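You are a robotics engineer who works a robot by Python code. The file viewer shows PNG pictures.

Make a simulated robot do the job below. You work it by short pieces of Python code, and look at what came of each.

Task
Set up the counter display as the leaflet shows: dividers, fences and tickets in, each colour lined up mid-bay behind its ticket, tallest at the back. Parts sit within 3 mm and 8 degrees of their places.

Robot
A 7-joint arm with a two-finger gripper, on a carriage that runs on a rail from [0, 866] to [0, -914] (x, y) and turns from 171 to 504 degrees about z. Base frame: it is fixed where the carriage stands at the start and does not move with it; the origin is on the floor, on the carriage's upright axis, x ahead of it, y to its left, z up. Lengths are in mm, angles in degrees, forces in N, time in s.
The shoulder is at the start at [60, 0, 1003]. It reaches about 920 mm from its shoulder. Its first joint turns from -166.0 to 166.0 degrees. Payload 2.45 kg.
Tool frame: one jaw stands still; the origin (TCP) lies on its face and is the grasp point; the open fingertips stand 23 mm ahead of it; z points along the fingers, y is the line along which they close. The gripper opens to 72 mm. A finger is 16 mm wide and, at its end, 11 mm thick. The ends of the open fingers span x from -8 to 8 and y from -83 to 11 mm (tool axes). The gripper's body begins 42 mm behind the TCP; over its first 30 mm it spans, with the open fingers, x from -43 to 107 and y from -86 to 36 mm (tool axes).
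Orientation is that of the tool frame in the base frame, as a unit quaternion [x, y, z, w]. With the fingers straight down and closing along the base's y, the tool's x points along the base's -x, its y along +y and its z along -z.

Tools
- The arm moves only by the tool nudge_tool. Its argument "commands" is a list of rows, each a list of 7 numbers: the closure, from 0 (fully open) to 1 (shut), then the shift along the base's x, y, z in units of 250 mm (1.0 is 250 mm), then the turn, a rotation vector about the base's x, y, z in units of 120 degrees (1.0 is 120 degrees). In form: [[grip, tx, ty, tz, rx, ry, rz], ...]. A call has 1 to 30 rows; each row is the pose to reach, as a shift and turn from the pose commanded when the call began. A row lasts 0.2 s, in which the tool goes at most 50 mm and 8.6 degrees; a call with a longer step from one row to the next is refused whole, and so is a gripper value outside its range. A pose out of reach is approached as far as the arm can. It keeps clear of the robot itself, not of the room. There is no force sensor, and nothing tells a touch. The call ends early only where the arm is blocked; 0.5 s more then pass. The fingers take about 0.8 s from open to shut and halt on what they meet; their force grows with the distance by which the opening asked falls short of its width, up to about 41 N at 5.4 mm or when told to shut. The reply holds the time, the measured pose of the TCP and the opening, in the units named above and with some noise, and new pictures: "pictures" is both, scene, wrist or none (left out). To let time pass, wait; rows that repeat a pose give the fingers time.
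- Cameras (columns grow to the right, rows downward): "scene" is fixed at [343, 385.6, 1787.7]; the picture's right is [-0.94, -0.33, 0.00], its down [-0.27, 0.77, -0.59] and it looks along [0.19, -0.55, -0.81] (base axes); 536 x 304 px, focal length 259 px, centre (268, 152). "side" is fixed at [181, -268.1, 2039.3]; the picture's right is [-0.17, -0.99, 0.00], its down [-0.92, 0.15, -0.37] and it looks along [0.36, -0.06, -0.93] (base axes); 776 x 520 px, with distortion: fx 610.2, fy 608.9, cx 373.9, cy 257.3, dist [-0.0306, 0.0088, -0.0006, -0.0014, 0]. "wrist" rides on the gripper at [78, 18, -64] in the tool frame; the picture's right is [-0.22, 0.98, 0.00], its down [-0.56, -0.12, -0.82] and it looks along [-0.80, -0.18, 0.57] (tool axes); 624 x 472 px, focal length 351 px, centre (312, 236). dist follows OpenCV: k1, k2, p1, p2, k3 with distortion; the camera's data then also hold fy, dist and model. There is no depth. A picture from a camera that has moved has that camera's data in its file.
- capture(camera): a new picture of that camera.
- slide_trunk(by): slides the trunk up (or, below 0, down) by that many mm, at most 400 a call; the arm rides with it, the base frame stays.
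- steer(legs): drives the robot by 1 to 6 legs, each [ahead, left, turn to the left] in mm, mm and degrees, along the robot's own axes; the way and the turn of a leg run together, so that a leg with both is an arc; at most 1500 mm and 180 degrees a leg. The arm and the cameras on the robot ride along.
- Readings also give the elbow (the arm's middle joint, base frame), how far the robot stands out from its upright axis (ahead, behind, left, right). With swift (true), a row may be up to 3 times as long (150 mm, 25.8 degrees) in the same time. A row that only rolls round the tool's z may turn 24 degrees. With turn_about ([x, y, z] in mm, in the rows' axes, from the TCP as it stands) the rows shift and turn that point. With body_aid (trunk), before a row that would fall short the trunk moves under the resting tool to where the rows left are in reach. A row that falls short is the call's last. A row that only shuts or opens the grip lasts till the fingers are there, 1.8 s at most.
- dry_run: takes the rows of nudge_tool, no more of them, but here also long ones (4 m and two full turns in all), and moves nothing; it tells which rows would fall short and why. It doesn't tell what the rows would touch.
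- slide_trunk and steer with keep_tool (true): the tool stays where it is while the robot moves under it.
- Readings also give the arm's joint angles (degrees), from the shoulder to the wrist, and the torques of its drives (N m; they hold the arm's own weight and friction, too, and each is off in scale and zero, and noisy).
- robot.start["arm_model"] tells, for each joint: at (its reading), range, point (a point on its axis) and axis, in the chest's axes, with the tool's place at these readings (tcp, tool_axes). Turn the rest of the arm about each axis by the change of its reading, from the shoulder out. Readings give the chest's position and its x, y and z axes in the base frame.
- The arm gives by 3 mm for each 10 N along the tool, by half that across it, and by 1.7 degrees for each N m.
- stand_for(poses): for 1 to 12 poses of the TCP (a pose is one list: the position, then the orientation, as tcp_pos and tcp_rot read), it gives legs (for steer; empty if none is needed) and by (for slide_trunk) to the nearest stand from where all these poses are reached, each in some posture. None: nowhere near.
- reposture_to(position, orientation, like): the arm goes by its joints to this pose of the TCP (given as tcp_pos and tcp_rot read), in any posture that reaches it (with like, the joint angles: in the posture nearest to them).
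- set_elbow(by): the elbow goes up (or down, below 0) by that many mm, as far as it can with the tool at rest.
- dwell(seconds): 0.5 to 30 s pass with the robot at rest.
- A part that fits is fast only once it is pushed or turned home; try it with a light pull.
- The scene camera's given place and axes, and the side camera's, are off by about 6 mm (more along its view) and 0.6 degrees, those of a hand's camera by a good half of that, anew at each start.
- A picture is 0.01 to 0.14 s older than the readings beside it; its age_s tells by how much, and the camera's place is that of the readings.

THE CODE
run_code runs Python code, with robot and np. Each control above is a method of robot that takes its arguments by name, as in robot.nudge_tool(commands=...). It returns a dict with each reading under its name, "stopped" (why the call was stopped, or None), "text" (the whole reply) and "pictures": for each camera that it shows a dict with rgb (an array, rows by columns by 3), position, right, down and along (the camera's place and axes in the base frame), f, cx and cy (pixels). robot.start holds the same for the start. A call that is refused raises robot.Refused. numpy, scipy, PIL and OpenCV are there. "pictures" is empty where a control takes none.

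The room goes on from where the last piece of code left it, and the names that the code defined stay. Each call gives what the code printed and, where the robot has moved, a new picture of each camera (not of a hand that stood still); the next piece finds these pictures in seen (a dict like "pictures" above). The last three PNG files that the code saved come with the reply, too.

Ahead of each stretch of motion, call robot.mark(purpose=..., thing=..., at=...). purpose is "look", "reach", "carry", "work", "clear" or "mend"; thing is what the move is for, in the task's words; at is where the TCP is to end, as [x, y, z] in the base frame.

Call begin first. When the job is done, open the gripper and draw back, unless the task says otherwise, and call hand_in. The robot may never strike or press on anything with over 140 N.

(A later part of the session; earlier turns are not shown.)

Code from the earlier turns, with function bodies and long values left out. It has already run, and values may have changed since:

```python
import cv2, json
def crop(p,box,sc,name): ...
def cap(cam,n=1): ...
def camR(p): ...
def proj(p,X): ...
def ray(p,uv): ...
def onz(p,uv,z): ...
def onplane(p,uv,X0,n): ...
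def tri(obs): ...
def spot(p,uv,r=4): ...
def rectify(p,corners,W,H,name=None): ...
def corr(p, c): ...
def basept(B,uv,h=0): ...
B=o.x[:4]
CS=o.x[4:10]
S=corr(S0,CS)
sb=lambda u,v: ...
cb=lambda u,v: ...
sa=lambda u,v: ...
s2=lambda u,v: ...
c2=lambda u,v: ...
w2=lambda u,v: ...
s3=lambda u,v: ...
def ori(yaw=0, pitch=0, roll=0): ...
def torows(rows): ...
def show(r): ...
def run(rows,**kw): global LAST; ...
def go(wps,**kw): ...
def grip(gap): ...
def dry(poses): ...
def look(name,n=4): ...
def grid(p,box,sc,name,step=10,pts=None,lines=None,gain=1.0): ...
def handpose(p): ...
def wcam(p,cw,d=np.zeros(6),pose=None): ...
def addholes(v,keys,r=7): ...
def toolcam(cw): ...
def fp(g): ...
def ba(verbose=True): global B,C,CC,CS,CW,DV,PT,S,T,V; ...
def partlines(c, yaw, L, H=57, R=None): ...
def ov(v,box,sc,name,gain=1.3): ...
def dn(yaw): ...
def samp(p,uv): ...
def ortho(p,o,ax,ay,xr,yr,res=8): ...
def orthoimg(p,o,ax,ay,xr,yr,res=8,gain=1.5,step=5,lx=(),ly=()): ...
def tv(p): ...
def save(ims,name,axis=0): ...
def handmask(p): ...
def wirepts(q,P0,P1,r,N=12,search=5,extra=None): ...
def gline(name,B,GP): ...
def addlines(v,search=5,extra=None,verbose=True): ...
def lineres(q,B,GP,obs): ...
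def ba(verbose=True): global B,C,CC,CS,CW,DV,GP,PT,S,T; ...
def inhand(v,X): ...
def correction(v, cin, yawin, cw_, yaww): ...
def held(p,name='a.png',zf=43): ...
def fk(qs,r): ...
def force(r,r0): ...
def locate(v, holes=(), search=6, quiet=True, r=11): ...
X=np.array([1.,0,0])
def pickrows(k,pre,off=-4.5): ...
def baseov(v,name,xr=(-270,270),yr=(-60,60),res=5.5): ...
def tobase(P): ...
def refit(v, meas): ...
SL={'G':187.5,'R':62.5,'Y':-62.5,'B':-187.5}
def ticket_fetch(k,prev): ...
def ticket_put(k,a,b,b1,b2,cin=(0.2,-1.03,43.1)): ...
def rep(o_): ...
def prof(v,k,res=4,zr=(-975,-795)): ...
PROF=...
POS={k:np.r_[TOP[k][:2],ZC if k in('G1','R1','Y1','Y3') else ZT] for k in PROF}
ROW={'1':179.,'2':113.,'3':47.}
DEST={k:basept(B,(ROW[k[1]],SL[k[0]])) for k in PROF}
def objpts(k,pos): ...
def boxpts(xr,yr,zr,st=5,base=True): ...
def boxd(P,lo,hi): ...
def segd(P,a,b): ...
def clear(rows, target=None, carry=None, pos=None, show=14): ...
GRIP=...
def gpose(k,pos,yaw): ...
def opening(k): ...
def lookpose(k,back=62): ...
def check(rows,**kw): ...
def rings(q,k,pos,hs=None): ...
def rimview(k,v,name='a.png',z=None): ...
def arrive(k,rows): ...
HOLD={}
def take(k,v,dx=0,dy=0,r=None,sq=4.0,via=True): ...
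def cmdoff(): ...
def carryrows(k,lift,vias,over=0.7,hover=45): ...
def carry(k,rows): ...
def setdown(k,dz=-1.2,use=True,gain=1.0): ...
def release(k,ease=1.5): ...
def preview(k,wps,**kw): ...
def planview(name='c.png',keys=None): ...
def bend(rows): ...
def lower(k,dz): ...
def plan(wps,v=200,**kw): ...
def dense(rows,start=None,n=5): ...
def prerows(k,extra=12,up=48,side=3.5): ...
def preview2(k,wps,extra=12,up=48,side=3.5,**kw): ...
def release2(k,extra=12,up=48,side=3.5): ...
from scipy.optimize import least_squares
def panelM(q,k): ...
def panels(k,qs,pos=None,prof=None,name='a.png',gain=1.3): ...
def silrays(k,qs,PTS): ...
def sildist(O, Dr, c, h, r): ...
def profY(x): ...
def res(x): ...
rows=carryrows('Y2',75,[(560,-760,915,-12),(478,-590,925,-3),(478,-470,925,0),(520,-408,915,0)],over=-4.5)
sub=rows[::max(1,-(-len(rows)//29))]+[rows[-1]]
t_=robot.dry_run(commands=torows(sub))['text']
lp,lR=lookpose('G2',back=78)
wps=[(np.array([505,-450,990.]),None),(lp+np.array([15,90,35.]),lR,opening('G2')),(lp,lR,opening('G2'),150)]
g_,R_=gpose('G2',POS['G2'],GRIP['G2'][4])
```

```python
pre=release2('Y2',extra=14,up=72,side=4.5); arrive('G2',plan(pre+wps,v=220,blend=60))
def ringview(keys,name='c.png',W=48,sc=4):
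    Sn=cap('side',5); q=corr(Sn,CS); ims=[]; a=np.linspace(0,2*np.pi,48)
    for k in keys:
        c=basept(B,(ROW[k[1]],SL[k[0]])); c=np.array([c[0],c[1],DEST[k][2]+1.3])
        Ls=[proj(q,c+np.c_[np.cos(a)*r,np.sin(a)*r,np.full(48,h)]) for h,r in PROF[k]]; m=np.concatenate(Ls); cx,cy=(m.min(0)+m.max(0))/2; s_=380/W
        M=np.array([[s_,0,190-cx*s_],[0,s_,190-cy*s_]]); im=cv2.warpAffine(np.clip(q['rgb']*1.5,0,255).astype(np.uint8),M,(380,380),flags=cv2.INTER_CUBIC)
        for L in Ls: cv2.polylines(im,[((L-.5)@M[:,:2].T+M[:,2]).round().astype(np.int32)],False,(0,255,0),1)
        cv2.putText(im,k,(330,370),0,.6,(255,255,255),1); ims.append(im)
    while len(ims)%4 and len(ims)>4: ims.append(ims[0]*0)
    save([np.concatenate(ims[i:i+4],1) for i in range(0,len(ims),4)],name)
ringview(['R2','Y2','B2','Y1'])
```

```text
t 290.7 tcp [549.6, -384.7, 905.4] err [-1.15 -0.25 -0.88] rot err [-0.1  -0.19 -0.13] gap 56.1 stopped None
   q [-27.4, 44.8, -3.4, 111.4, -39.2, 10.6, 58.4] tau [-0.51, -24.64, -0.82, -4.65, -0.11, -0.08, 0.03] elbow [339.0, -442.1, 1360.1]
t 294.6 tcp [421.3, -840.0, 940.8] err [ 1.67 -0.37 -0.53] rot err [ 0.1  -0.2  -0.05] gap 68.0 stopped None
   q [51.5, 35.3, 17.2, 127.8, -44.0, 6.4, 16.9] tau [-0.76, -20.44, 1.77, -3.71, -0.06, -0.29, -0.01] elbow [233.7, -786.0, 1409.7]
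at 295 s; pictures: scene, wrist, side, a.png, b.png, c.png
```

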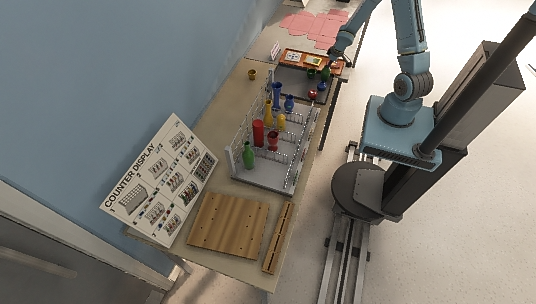

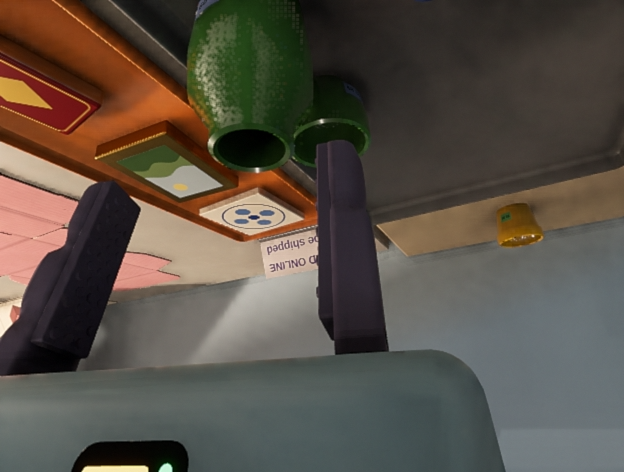

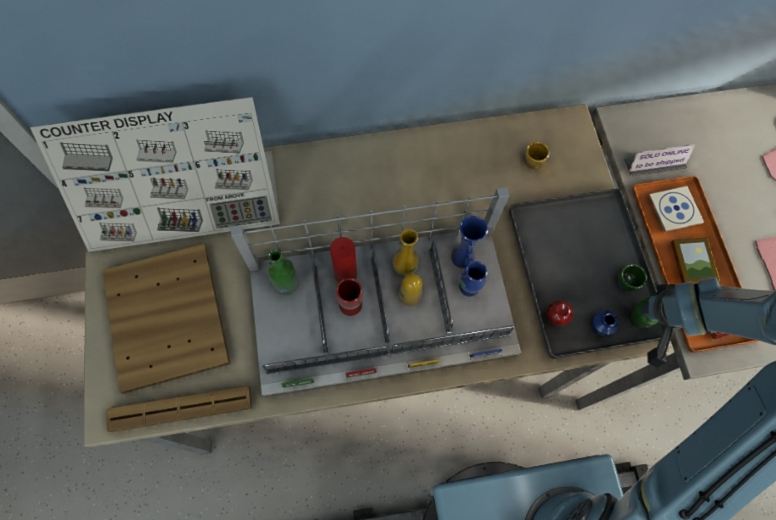

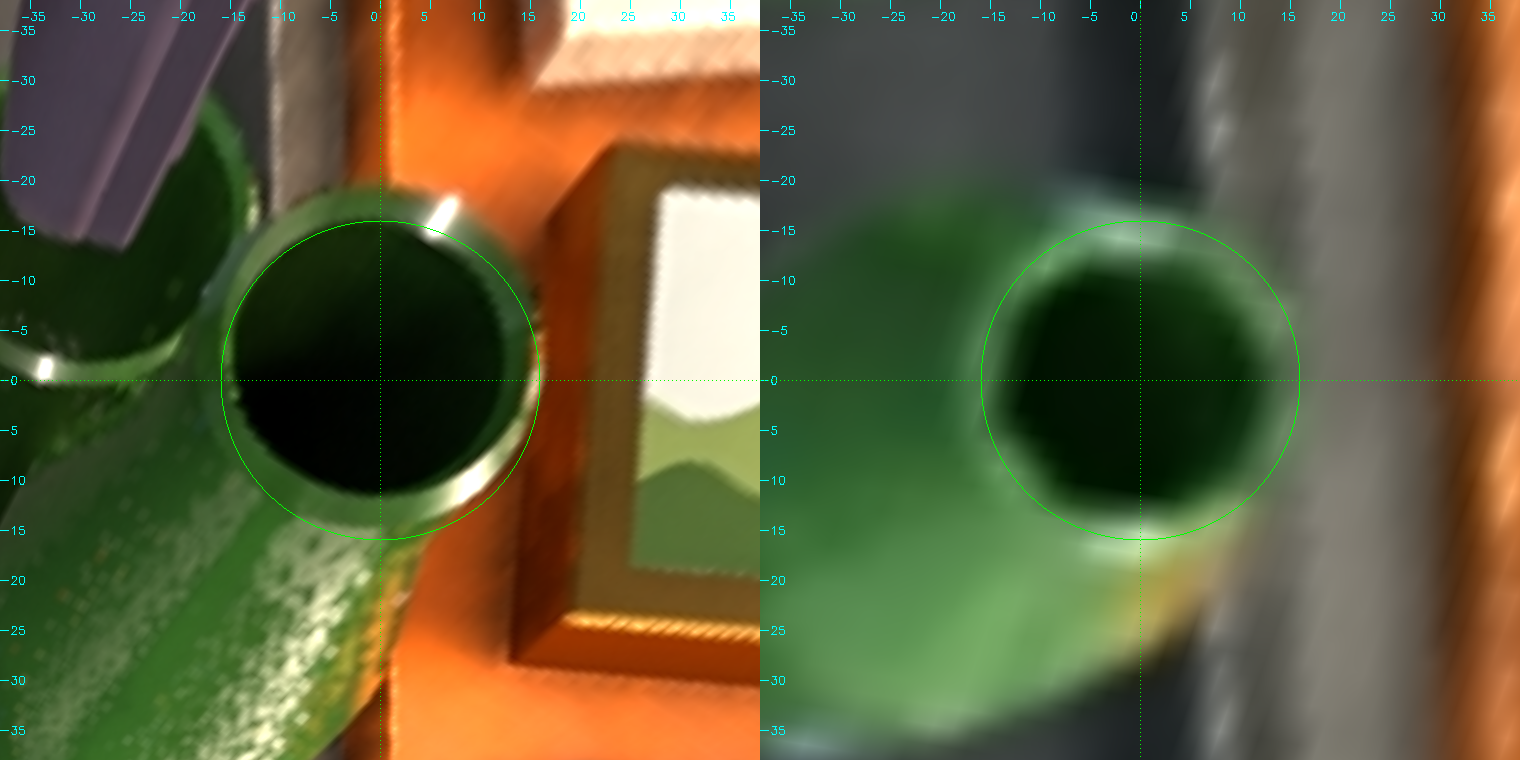

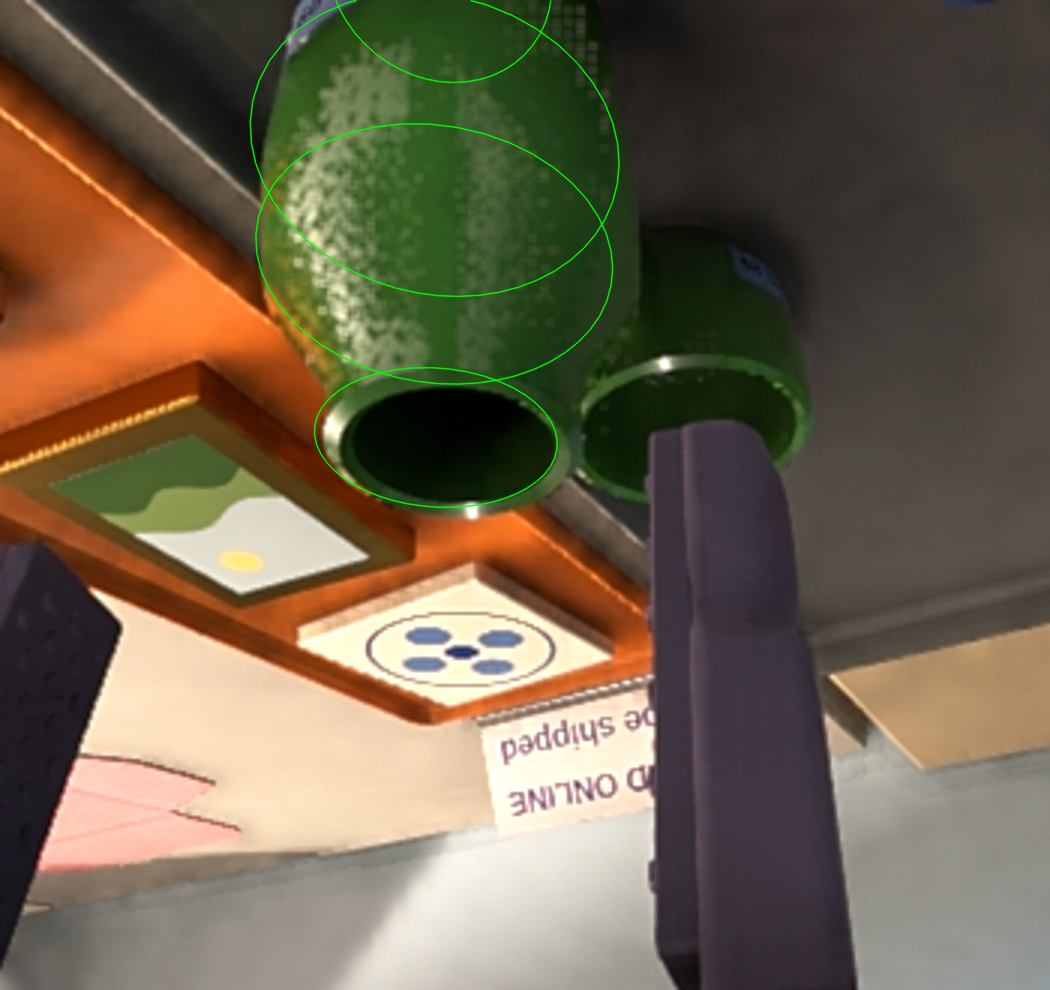

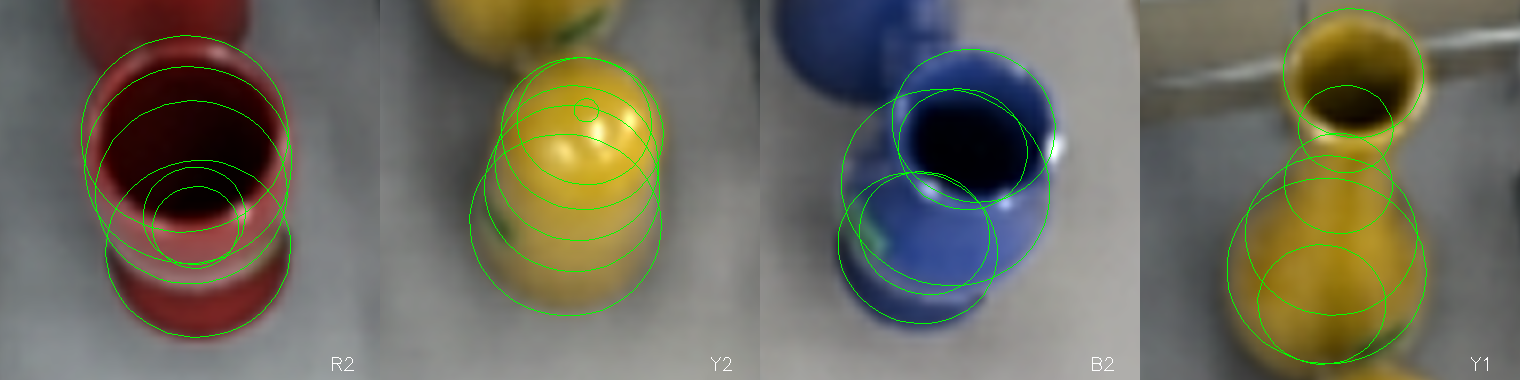

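```python
qs=[V['G2_1'],S]
panels('G2',qs,POS['G2']+np.array([-.8,2.6,0]),[(0,18),(25,24.5),(48,27),(62,26),(84,16.5),(91.6,16.8)],gain=1.8)
```

```text
at 295 s; pictures: a.png
```

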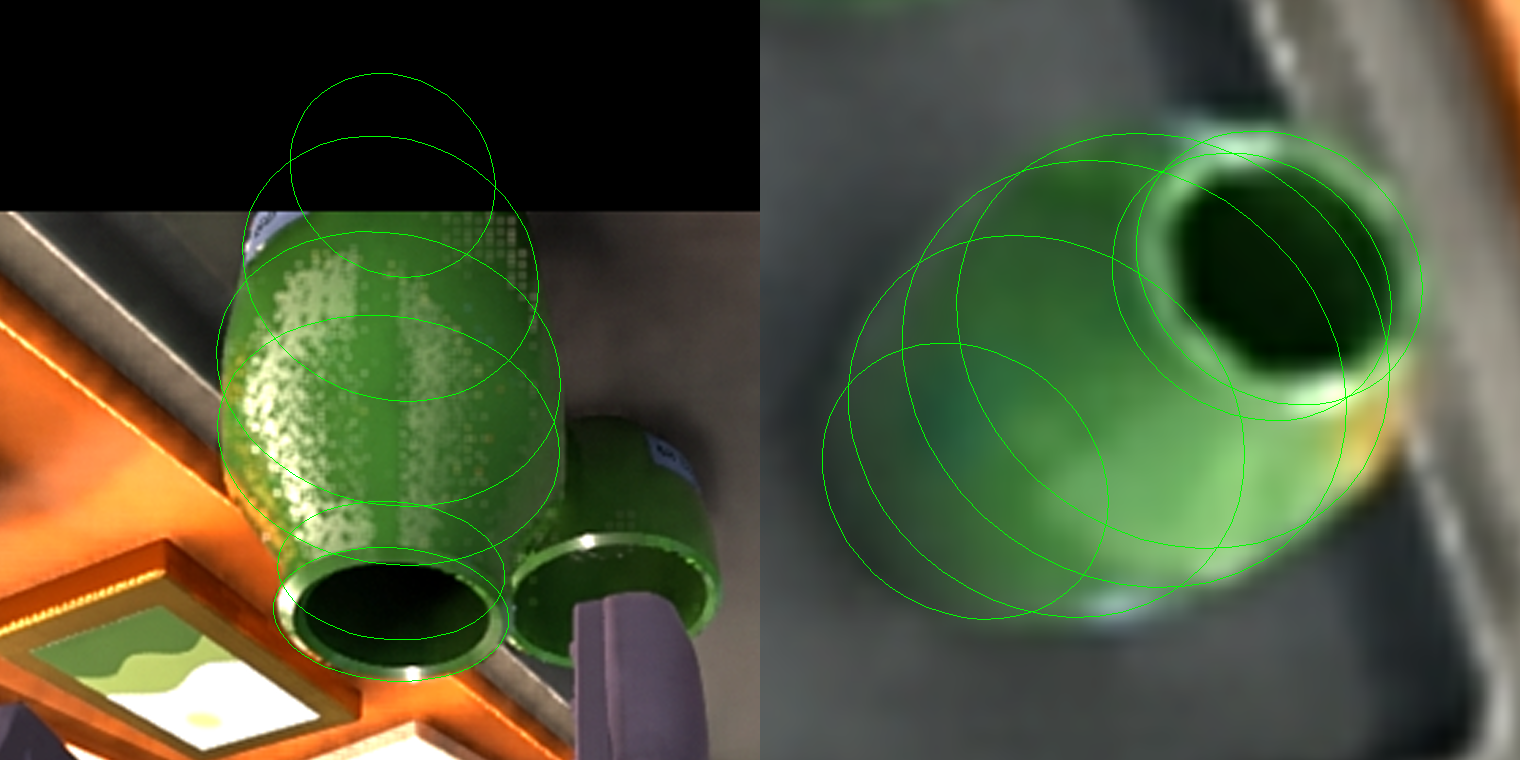

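```python
PROF['G2']=[(0,18),(25,24.5),(50,26.7),(66,26),(84,16.5),(91.6,16.8)]
GRIP['G2']=(54,26.6,13,15,-15,0)
g_,R_=gpose('G2',DEST['G2'],0); pos=dict(POS); pos['G2']=DEST['G2']; clear([(g_,R_,53),(g_+R_.apply([0,4,0]),R_,66)],target='G2',pos=pos,show=25)
take('G2','G2_1',-0.5,3.0,26.6,sq=4.8)
rows=carryrows('G2',80,[(465,-720,918,-10),(478,-560,922,-3),(478,-280,922,0),(505,-165,920,0)],over=-4.5)
sub=rows[::max(1,-(-len(rows)//29))]+[rows[-1]]; t_=robot.dry_run(commands=torows(sub))['text']; print(t_)
clear(dense(rows[:-2],n=3),carry=('G2',HOLD['G2']['cin'],HOLD['G2']['ax']),show=25)
```

```text
reach 641 div-fing 11; G2-body 14; fence-body 19; div-body 25
  reach 416 
t 296.7 tcp [436.0, -847.9, 874.2] err [-0.85 -0.83  0.38] rot err [ 0.23 -0.1  -0.03] gap 50.0 stopped None
   q [41.6, 44.9, 5.4, 124.0, -41.1, -4.0, 20.4] tau [0.06, -22.47, 0.98, -2.93, -0.07, -0.17, 0.04] elbow [299.3, -791.7, 1359.4]
off [0.38 0.44 0.76] tgt [ 551.87 -130.4   903.48]
  reach 638 G1-held 13
every row is in reach
  reach 638 G1-held 13; div-held 23; div-fing 24
at 297 s; pictures: scene, wrist, side, b.png
```

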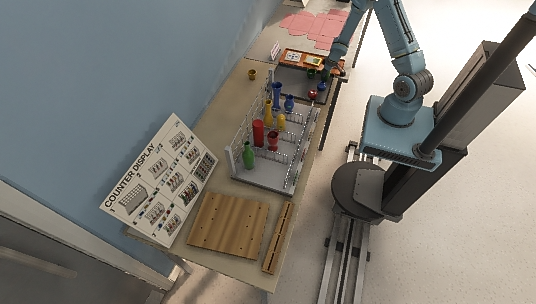

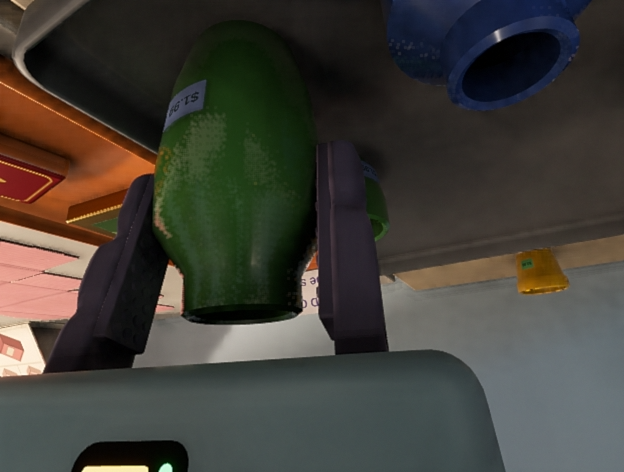

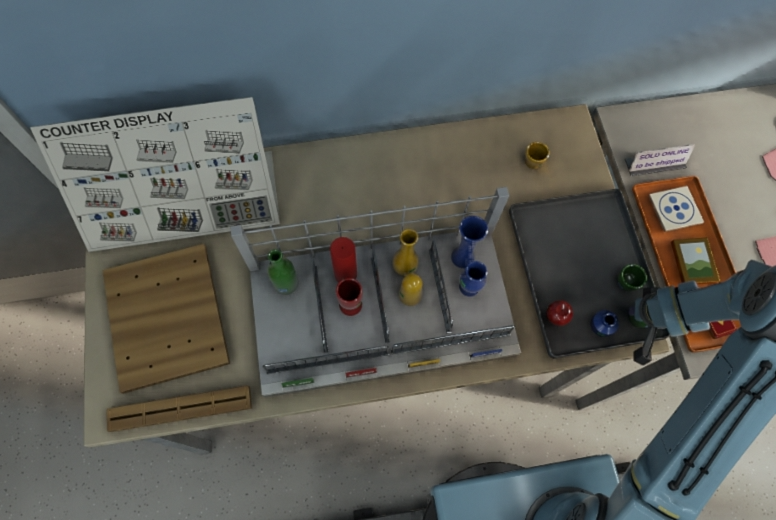

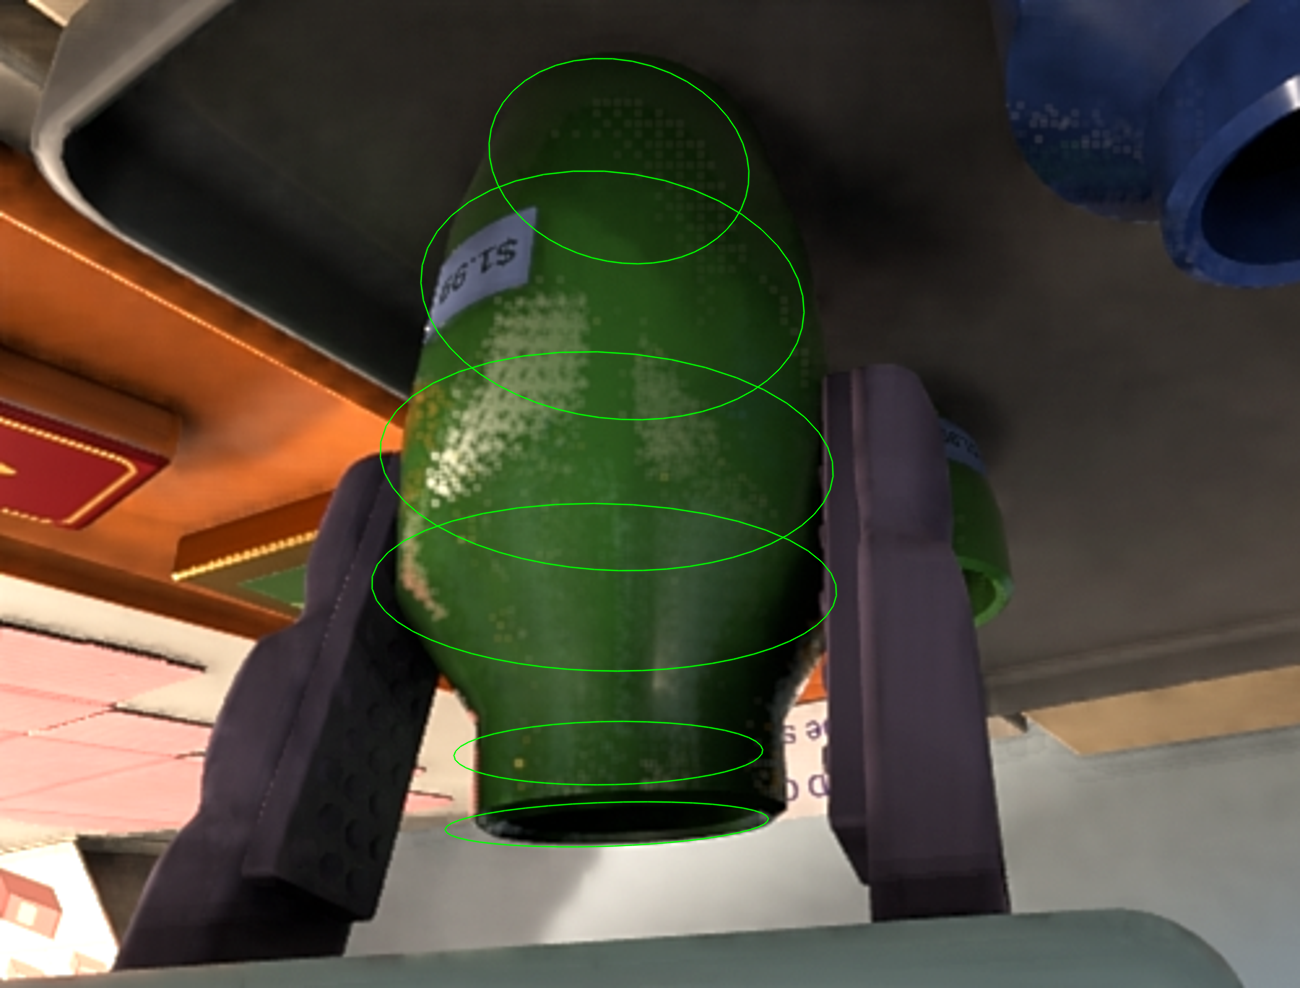

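```python
def inhand(k,v,pts,hs,r0,sc=2.6):
    q=V[v]; t,Rh=q['hand']; uv=np.array(pts)/sc; Dr=np.array([ray(q,u) for u in uv]); O=np.tile(q['position'],(len(uv),1))
    c0=t+Rh.apply(HOLD[k]['cin']); ex=-Rh.apply(X); ex[2]=0; ex/=np.linalg.norm(ex); c0[2]=POS[k][2]
    f=lambda x: np.r_[sildist(O,Dr,c0+x[0]*ex,np.r_[hs[:-1],x[1]],x[2:]),(x[2:]-r0)*.08]
    s=least_squares(f,np.r_[.5,hs[-1],r0],diff_step=1e-2); print('forward',s.x[0].round(2),'top',s.x[1].round(1),'r',s.x[2:].round(1),'res',s.fun[:len(uv)].round(1))
    prof=list(zip(np.r_[hs[:-1],s.x[1]],s.x[2:])); panels(k,[q,V[k+'_1']],c0+s.x[0]*ex,prof,gain=1.7); return s.x,prof
x_,prof_=inhand('G2','G2_2',[(476,800),(476,720),(440,668),(402,590),(400,500),(410,400),(432,300),(465,205),(510,115),(560,68),(620,52),(680,66),(740,125),(790,215),(815,300),(822,640),(790,700),(783,740),(784,805),(520,835),(600,843),(700,835),(760,820)],np.array([0,25,45,64,82,91.]),np.array([18,23.5,25.7,25,16.3,16.3]))
```

```text
forward -0.07 top 91.1 r [17.7 24.2 25.9 25.8 16.1 16.2] res [-0.3 -0.6  0.2  0.  -0.   0.   0.   0.1  0.1  0.   0.5  0.2 -0.9  0.4 -0.3  0.  -0.2  0.7  0.3 -0.2  0.4  0.1 -0.3]
at 297 s; pictures: a.png
```

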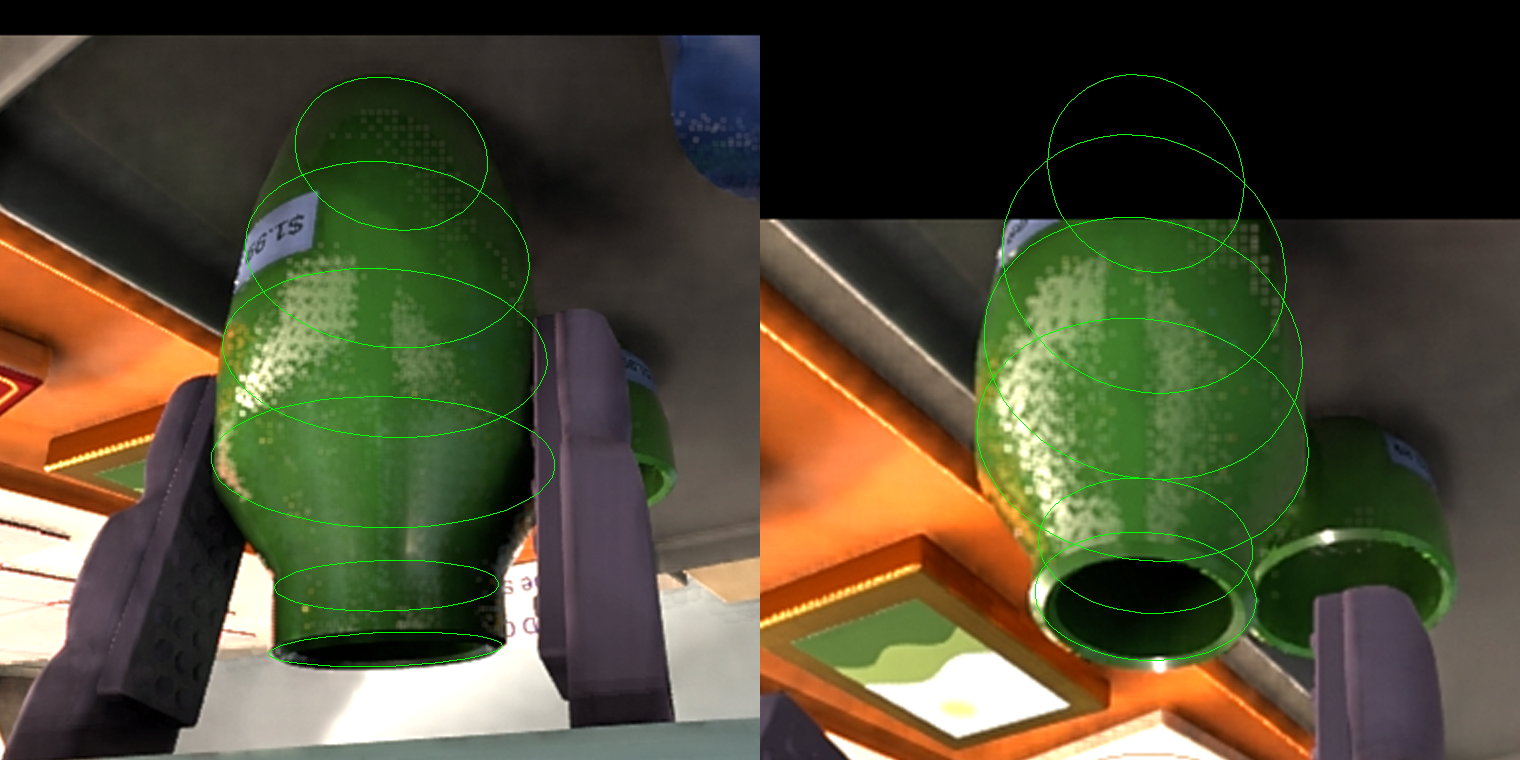

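```python
PROF['G2']=[(0,17.7),(25,24.2),(45,25.9),(64,25.8),(82,16.1),(91.2,16.3)]
carry('G2',rows)
```

```text
t 302.2 tcp [550.4, -131.1, 906.9] err [-1.47 -0.7  -1.08] rot err [ 0.   -0.06  0.  ] gap 50.0 stopped None
   q [-40.0, 60.1, 10.6, 72.0, -43.3, 48.1, 54.3] tau [-0.67, -31.78, 0.92, -6.68, -0.3, -0.16, 0.0] elbow [337.9, -346.2, 1269.4]
hand-cmd+off [-0.43  0.65 -0.48] foot [-0.41  0.66  4.15]
at 302 s; pictures: scene, wrist, side, b.png
```

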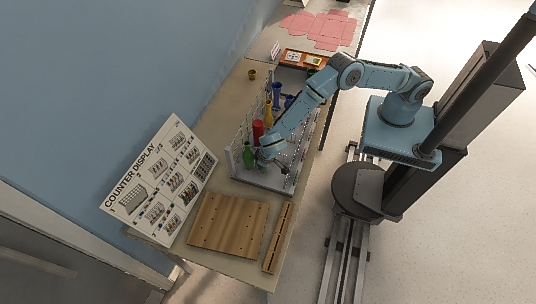

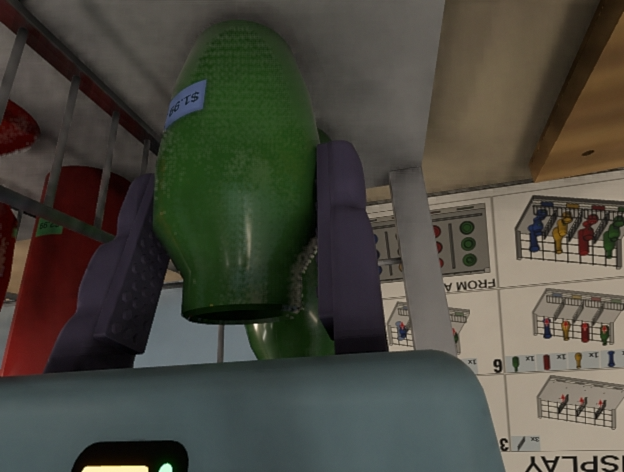

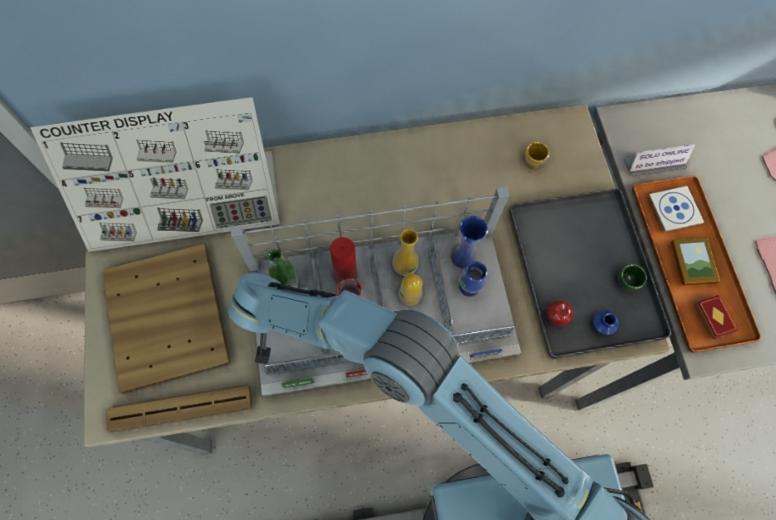

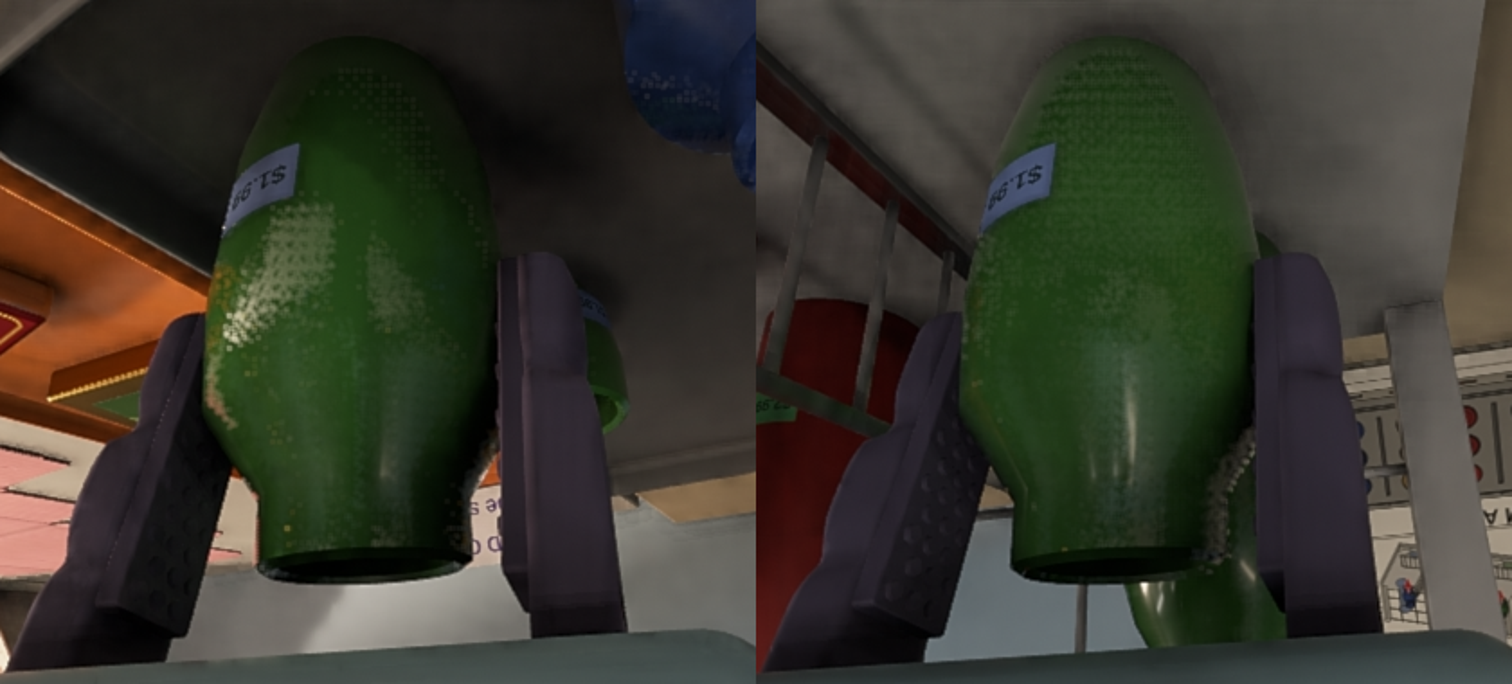

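```python
HOLD['G2']['tgt']=HOLD['G2']['tgt']+np.array([.3,0,0]); setdown('G2',dz=-1.4,use=False)
```

```text
t 302.8 tcp [551.8, -129.9, 903.7] err [-0.37  0.5   1.62] rot err [ 0.   -0.17  0.  ] gap 50.0 stopped None
   q [-40.1, 60.6, 10.5, 71.9, -43.3, 47.8, 54.6] tau [-1.13, -28.27, 1.23, -6.66, -0.13, -0.19, 0.01] elbow [338.1, -339.6, 1265.5]
force [-4.5  -5.66  5.56]
hand-cmd+off [-0.14  0.62  1.91] foot [0.32 0.63 0.64]
at 303 s; pictures: scene, wrist, side, b.png
```

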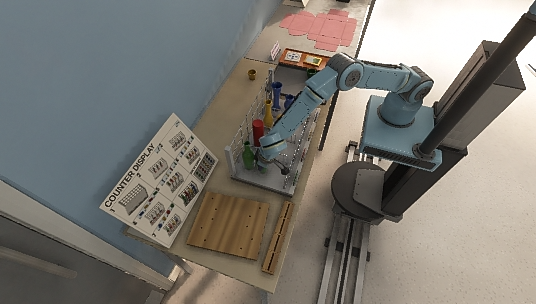

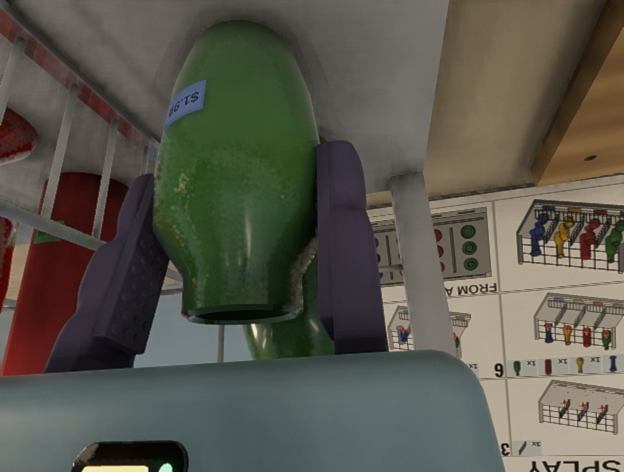

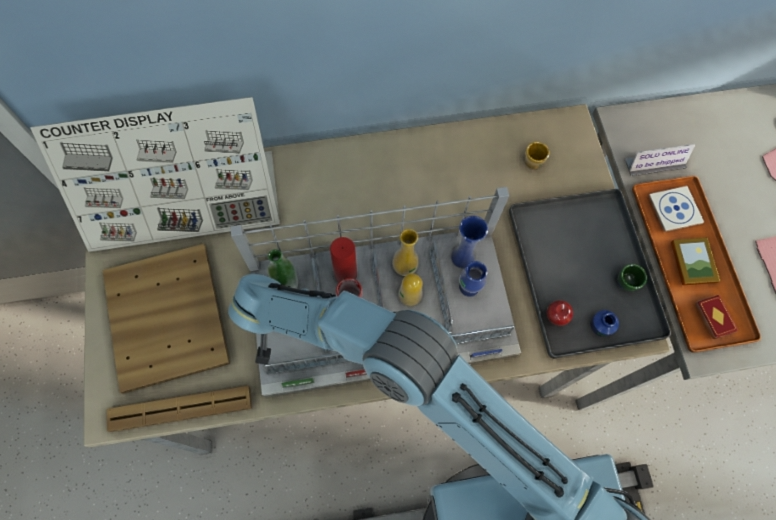

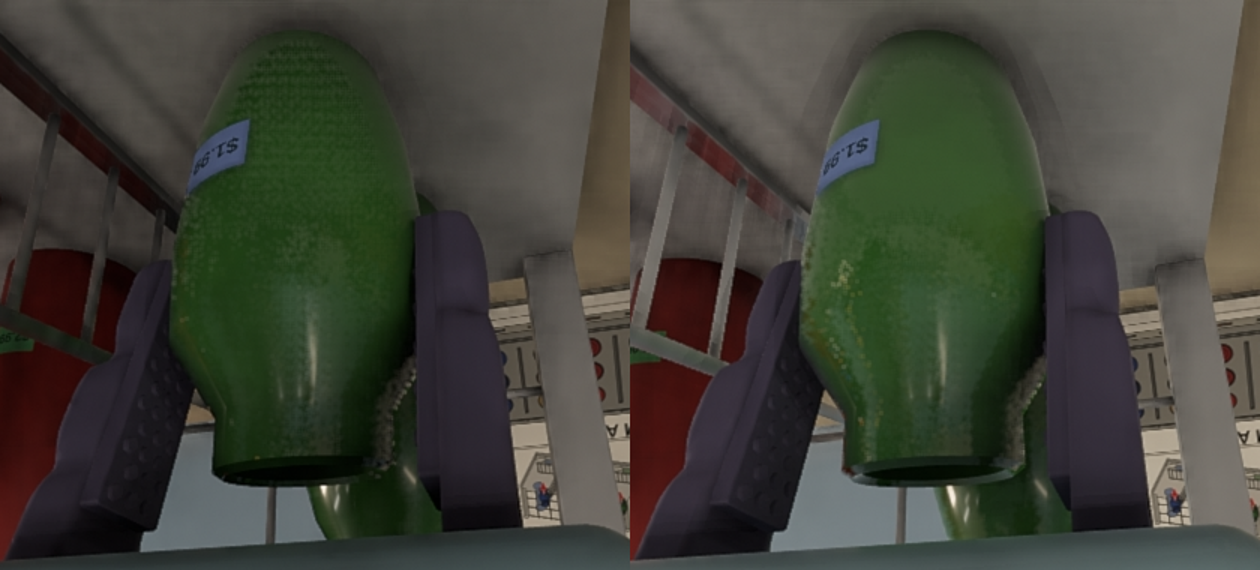

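```python
lp,lR=lookpose('R3',back=62); print(lp)
wps=[(np.array([505,-210,985.]),None),(np.array([480,-560,975.]),ori(-5,14),opening('R3')),(lp+np.array([-3,12,35.]),lR,opening('R3')),(lp,lR,opening('R3'),150)]
preview2('G2',wps,extra=14,up=72,side=5,v=230,blend=60)
g_,R_=gpose('R3',POS['R3'],GRIP['R3'][4]); print(g_); check([(g_,R_,70)],target='R3')
```

```text
[ 457.57 -671.56  906.53]
0 [ 551.2 -127.   906.9]   reach 640 G2-fing 0; div-fing 9
1 [ 548.4 -125.3  918. ]   reach 640 G2-fing 3; div-fing 12
2 [ 541.5 -125.2  943.7]   reach 638 G2-fing 5
3 [ 533.7 -131.8  965.2]   reach 633 
4 [ 522.9 -156.7  977.9]   reach 621 
5 [ 510.5 -198.2  982.5]   reach 594 
6 [ 503.1 -240.9  983.9]   reach 557 
  reach 524 
rows 16
  reach 626 
every row is in reach
[ 470.44 -678.9   846.12]
rows 1
  reach 386 B3-fing 13
every row is in reach
at 303 s; pictures: scene, wrist, side
```

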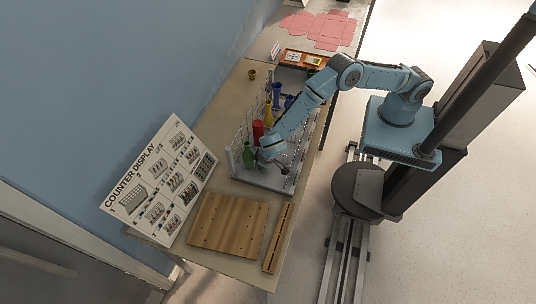

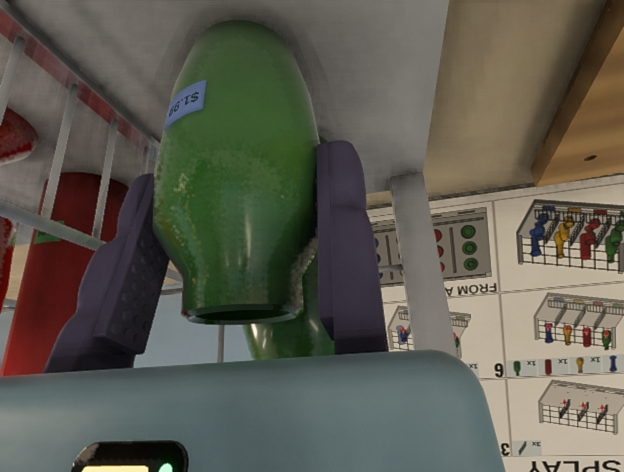

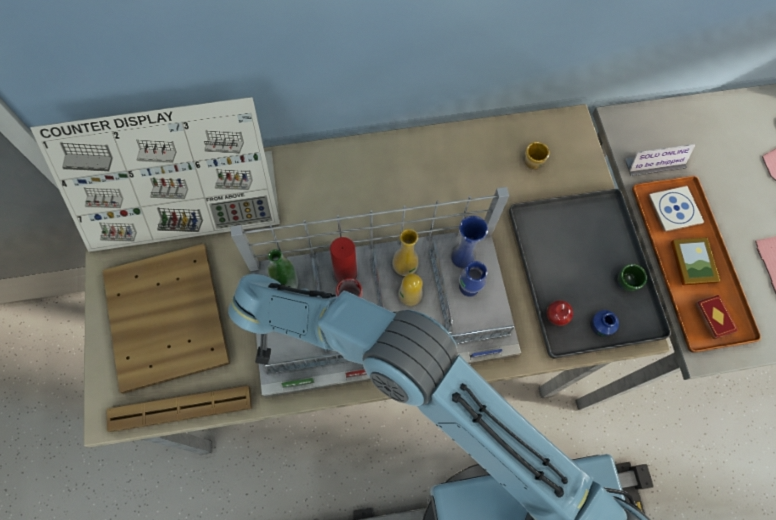

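```python
pre=release2('G2',extra=14,up=72,side=5); arrive('R3',plan(pre+wps,v=230,blend=60)); ringview(['G1','G2','R2','Y2'])
qs=[V['R3_1'],S]; panels('R3',qs,name='b.png',gain=1.5)
```

```text
t 303.5 tcp [551.6, -129.8, 903.6] err [-0.57  0.6  -0.48] rot err [-0.11 -0.17 -0.01] gap 64.3 stopped None
   q [-40.2, 60.5, 10.4, 72.0, -43.3, 47.8, 54.6] tau [-0.64, -30.91, 1.62, -6.66, -0.21, -0.07, -0.02] elbow [336.7, -342.3, 1263.3]
t 307.5 tcp [458.1, -672.2, 905.1] err [ 0.53 -0.64 -1.43] rot err [-0.11 -0.01 -0.17] gap 67.9 stopped None
   q [7.5, 37.6, -6.2, 133.6, -43.9, -6.7, 45.9] tau [-0.77, -20.8, -0.95, -2.62, 0.06, 0.06, 0.0] elbow [337.6, -622.7, 1397.9]
at 308 s; pictures: scene, wrist, side, a.png, c.png, b.png
```

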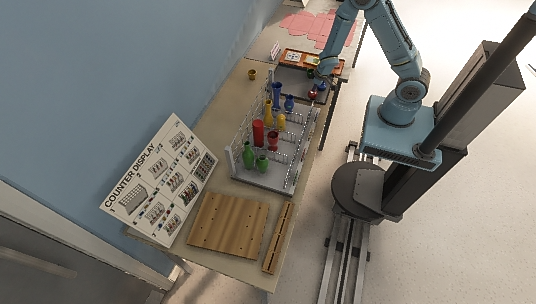

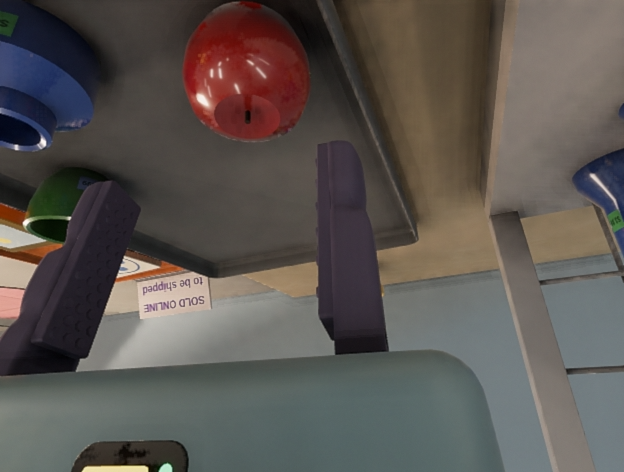

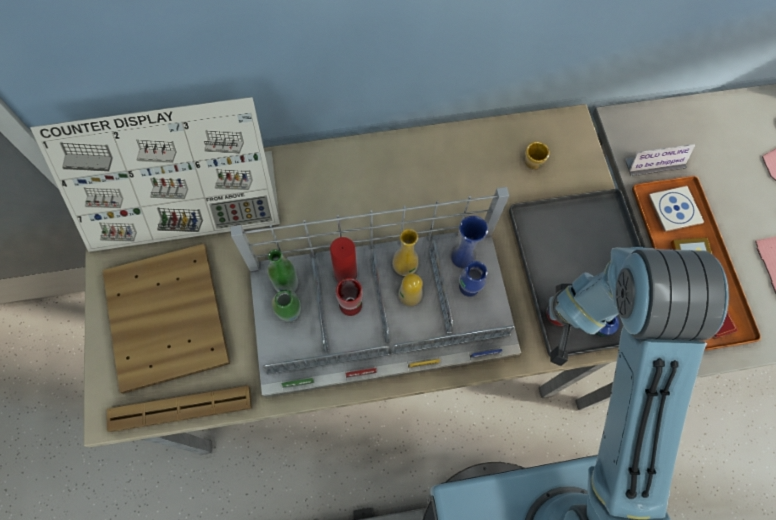

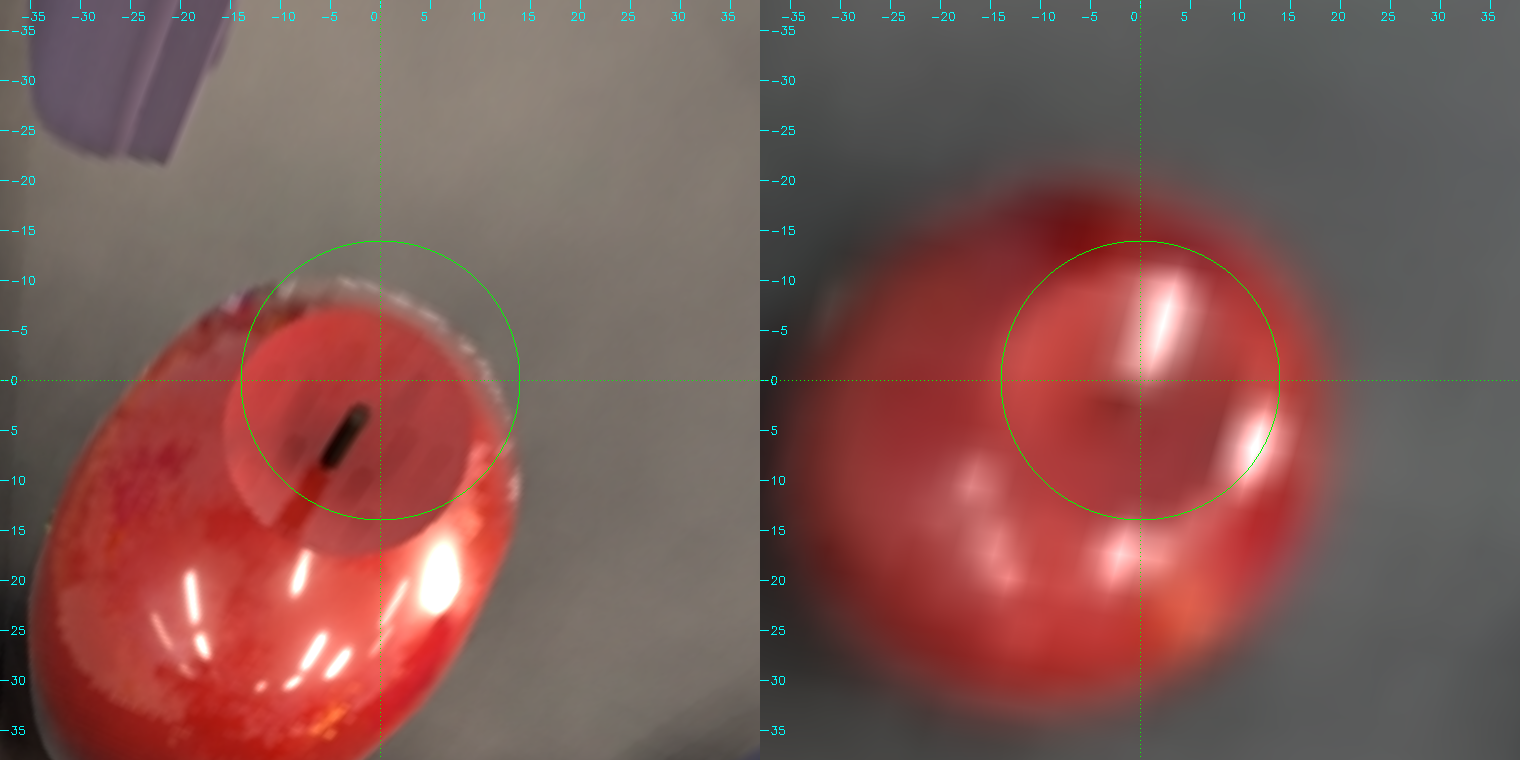

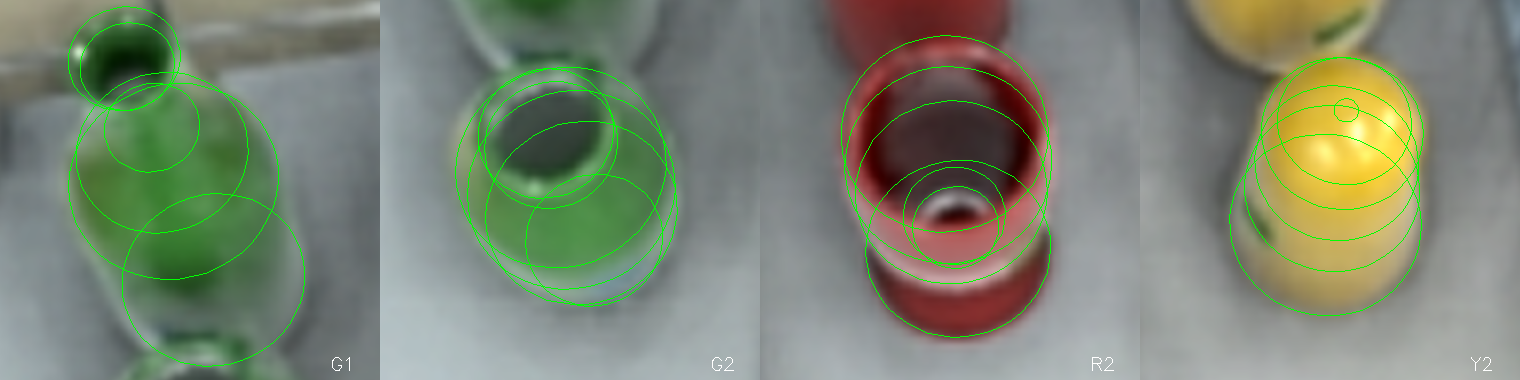

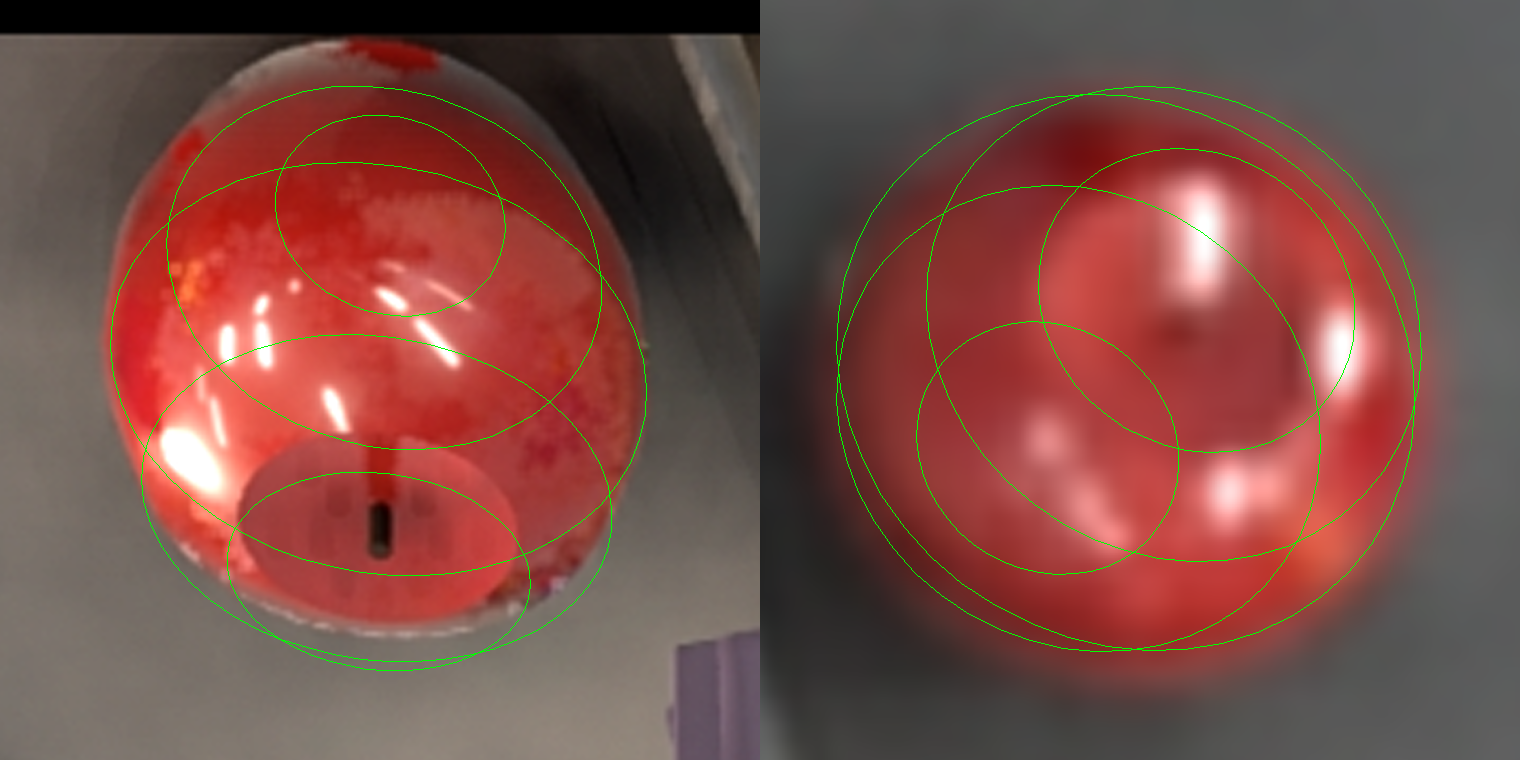

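```python
PTS=[[(380,38),(300,52),(215,105),(150,185),(112,280),(104,360),(120,450),(160,530),(240,600),(330,630),(420,636),(510,618),(590,555),(630,470),(646,380),(635,270),(590,175),(520,92),(450,50)],
[(1130,76),(1000,104),(884,193),(820,370),(864,538),(983,647),(1140,688),(1298,642),(1406,518),(1436,390),(1396,242),(1278,108)]]
O_,D_,I_=silrays('R3',qs,PTS)
def profR(x):
    h=np.linspace(0,41.7,15); return h,x[2]*np.sqrt(np.clip(1-((h-x[3])/x[4])**2,.01,1))
def res(x): return np.r_[sildist(O_,D_,POS['R3']+np.array([x[0],x[1],0]),*profR(x))*np.where(I_==1,.6,1),(x[0]-.4)*2,(x[1]+.7)*2,(profR(x)[1][-1]-12.8)]
s=least_squares(res,[.4,-.7,26.5,19,26],diff_step=1e-2); print(s.x.round(1),res(s.x).round(1),np.array(profR(s.x)).round(1))
panels('R3',qs,POS['R3']+np.array([s.x[0],s.x[1],0]),list(zip(*profR(s.x)))[::2])
```

```text
[ 0.8 -1.  27.2 18.9 26.9] [ 0.7 -0.  -1.  -1.4 -0.9 -0.2  0.6  1.2  1.   0.1 -0.   0.8  0.8 -0.1 -0.3 -0.1  0.   0.7  1.1  0.2 -0.3 -0.7 -0.9 -0.5 -0.2  0.4  0.6  0.4  0.4
  0.3  0.8  0.7 -0.5  1.6] [[ 0.   3.   6.   8.9 11.9 14.9 17.9 20.8 23.8 26.8 29.8 32.8 35.7 38.7 41.7]
 [19.4 22.  23.9 25.3 26.3 26.9 27.2 27.1 26.7 26.  24.9 23.3 21.2 18.4 14.4]]
at 308 s; pictures: a.png
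```

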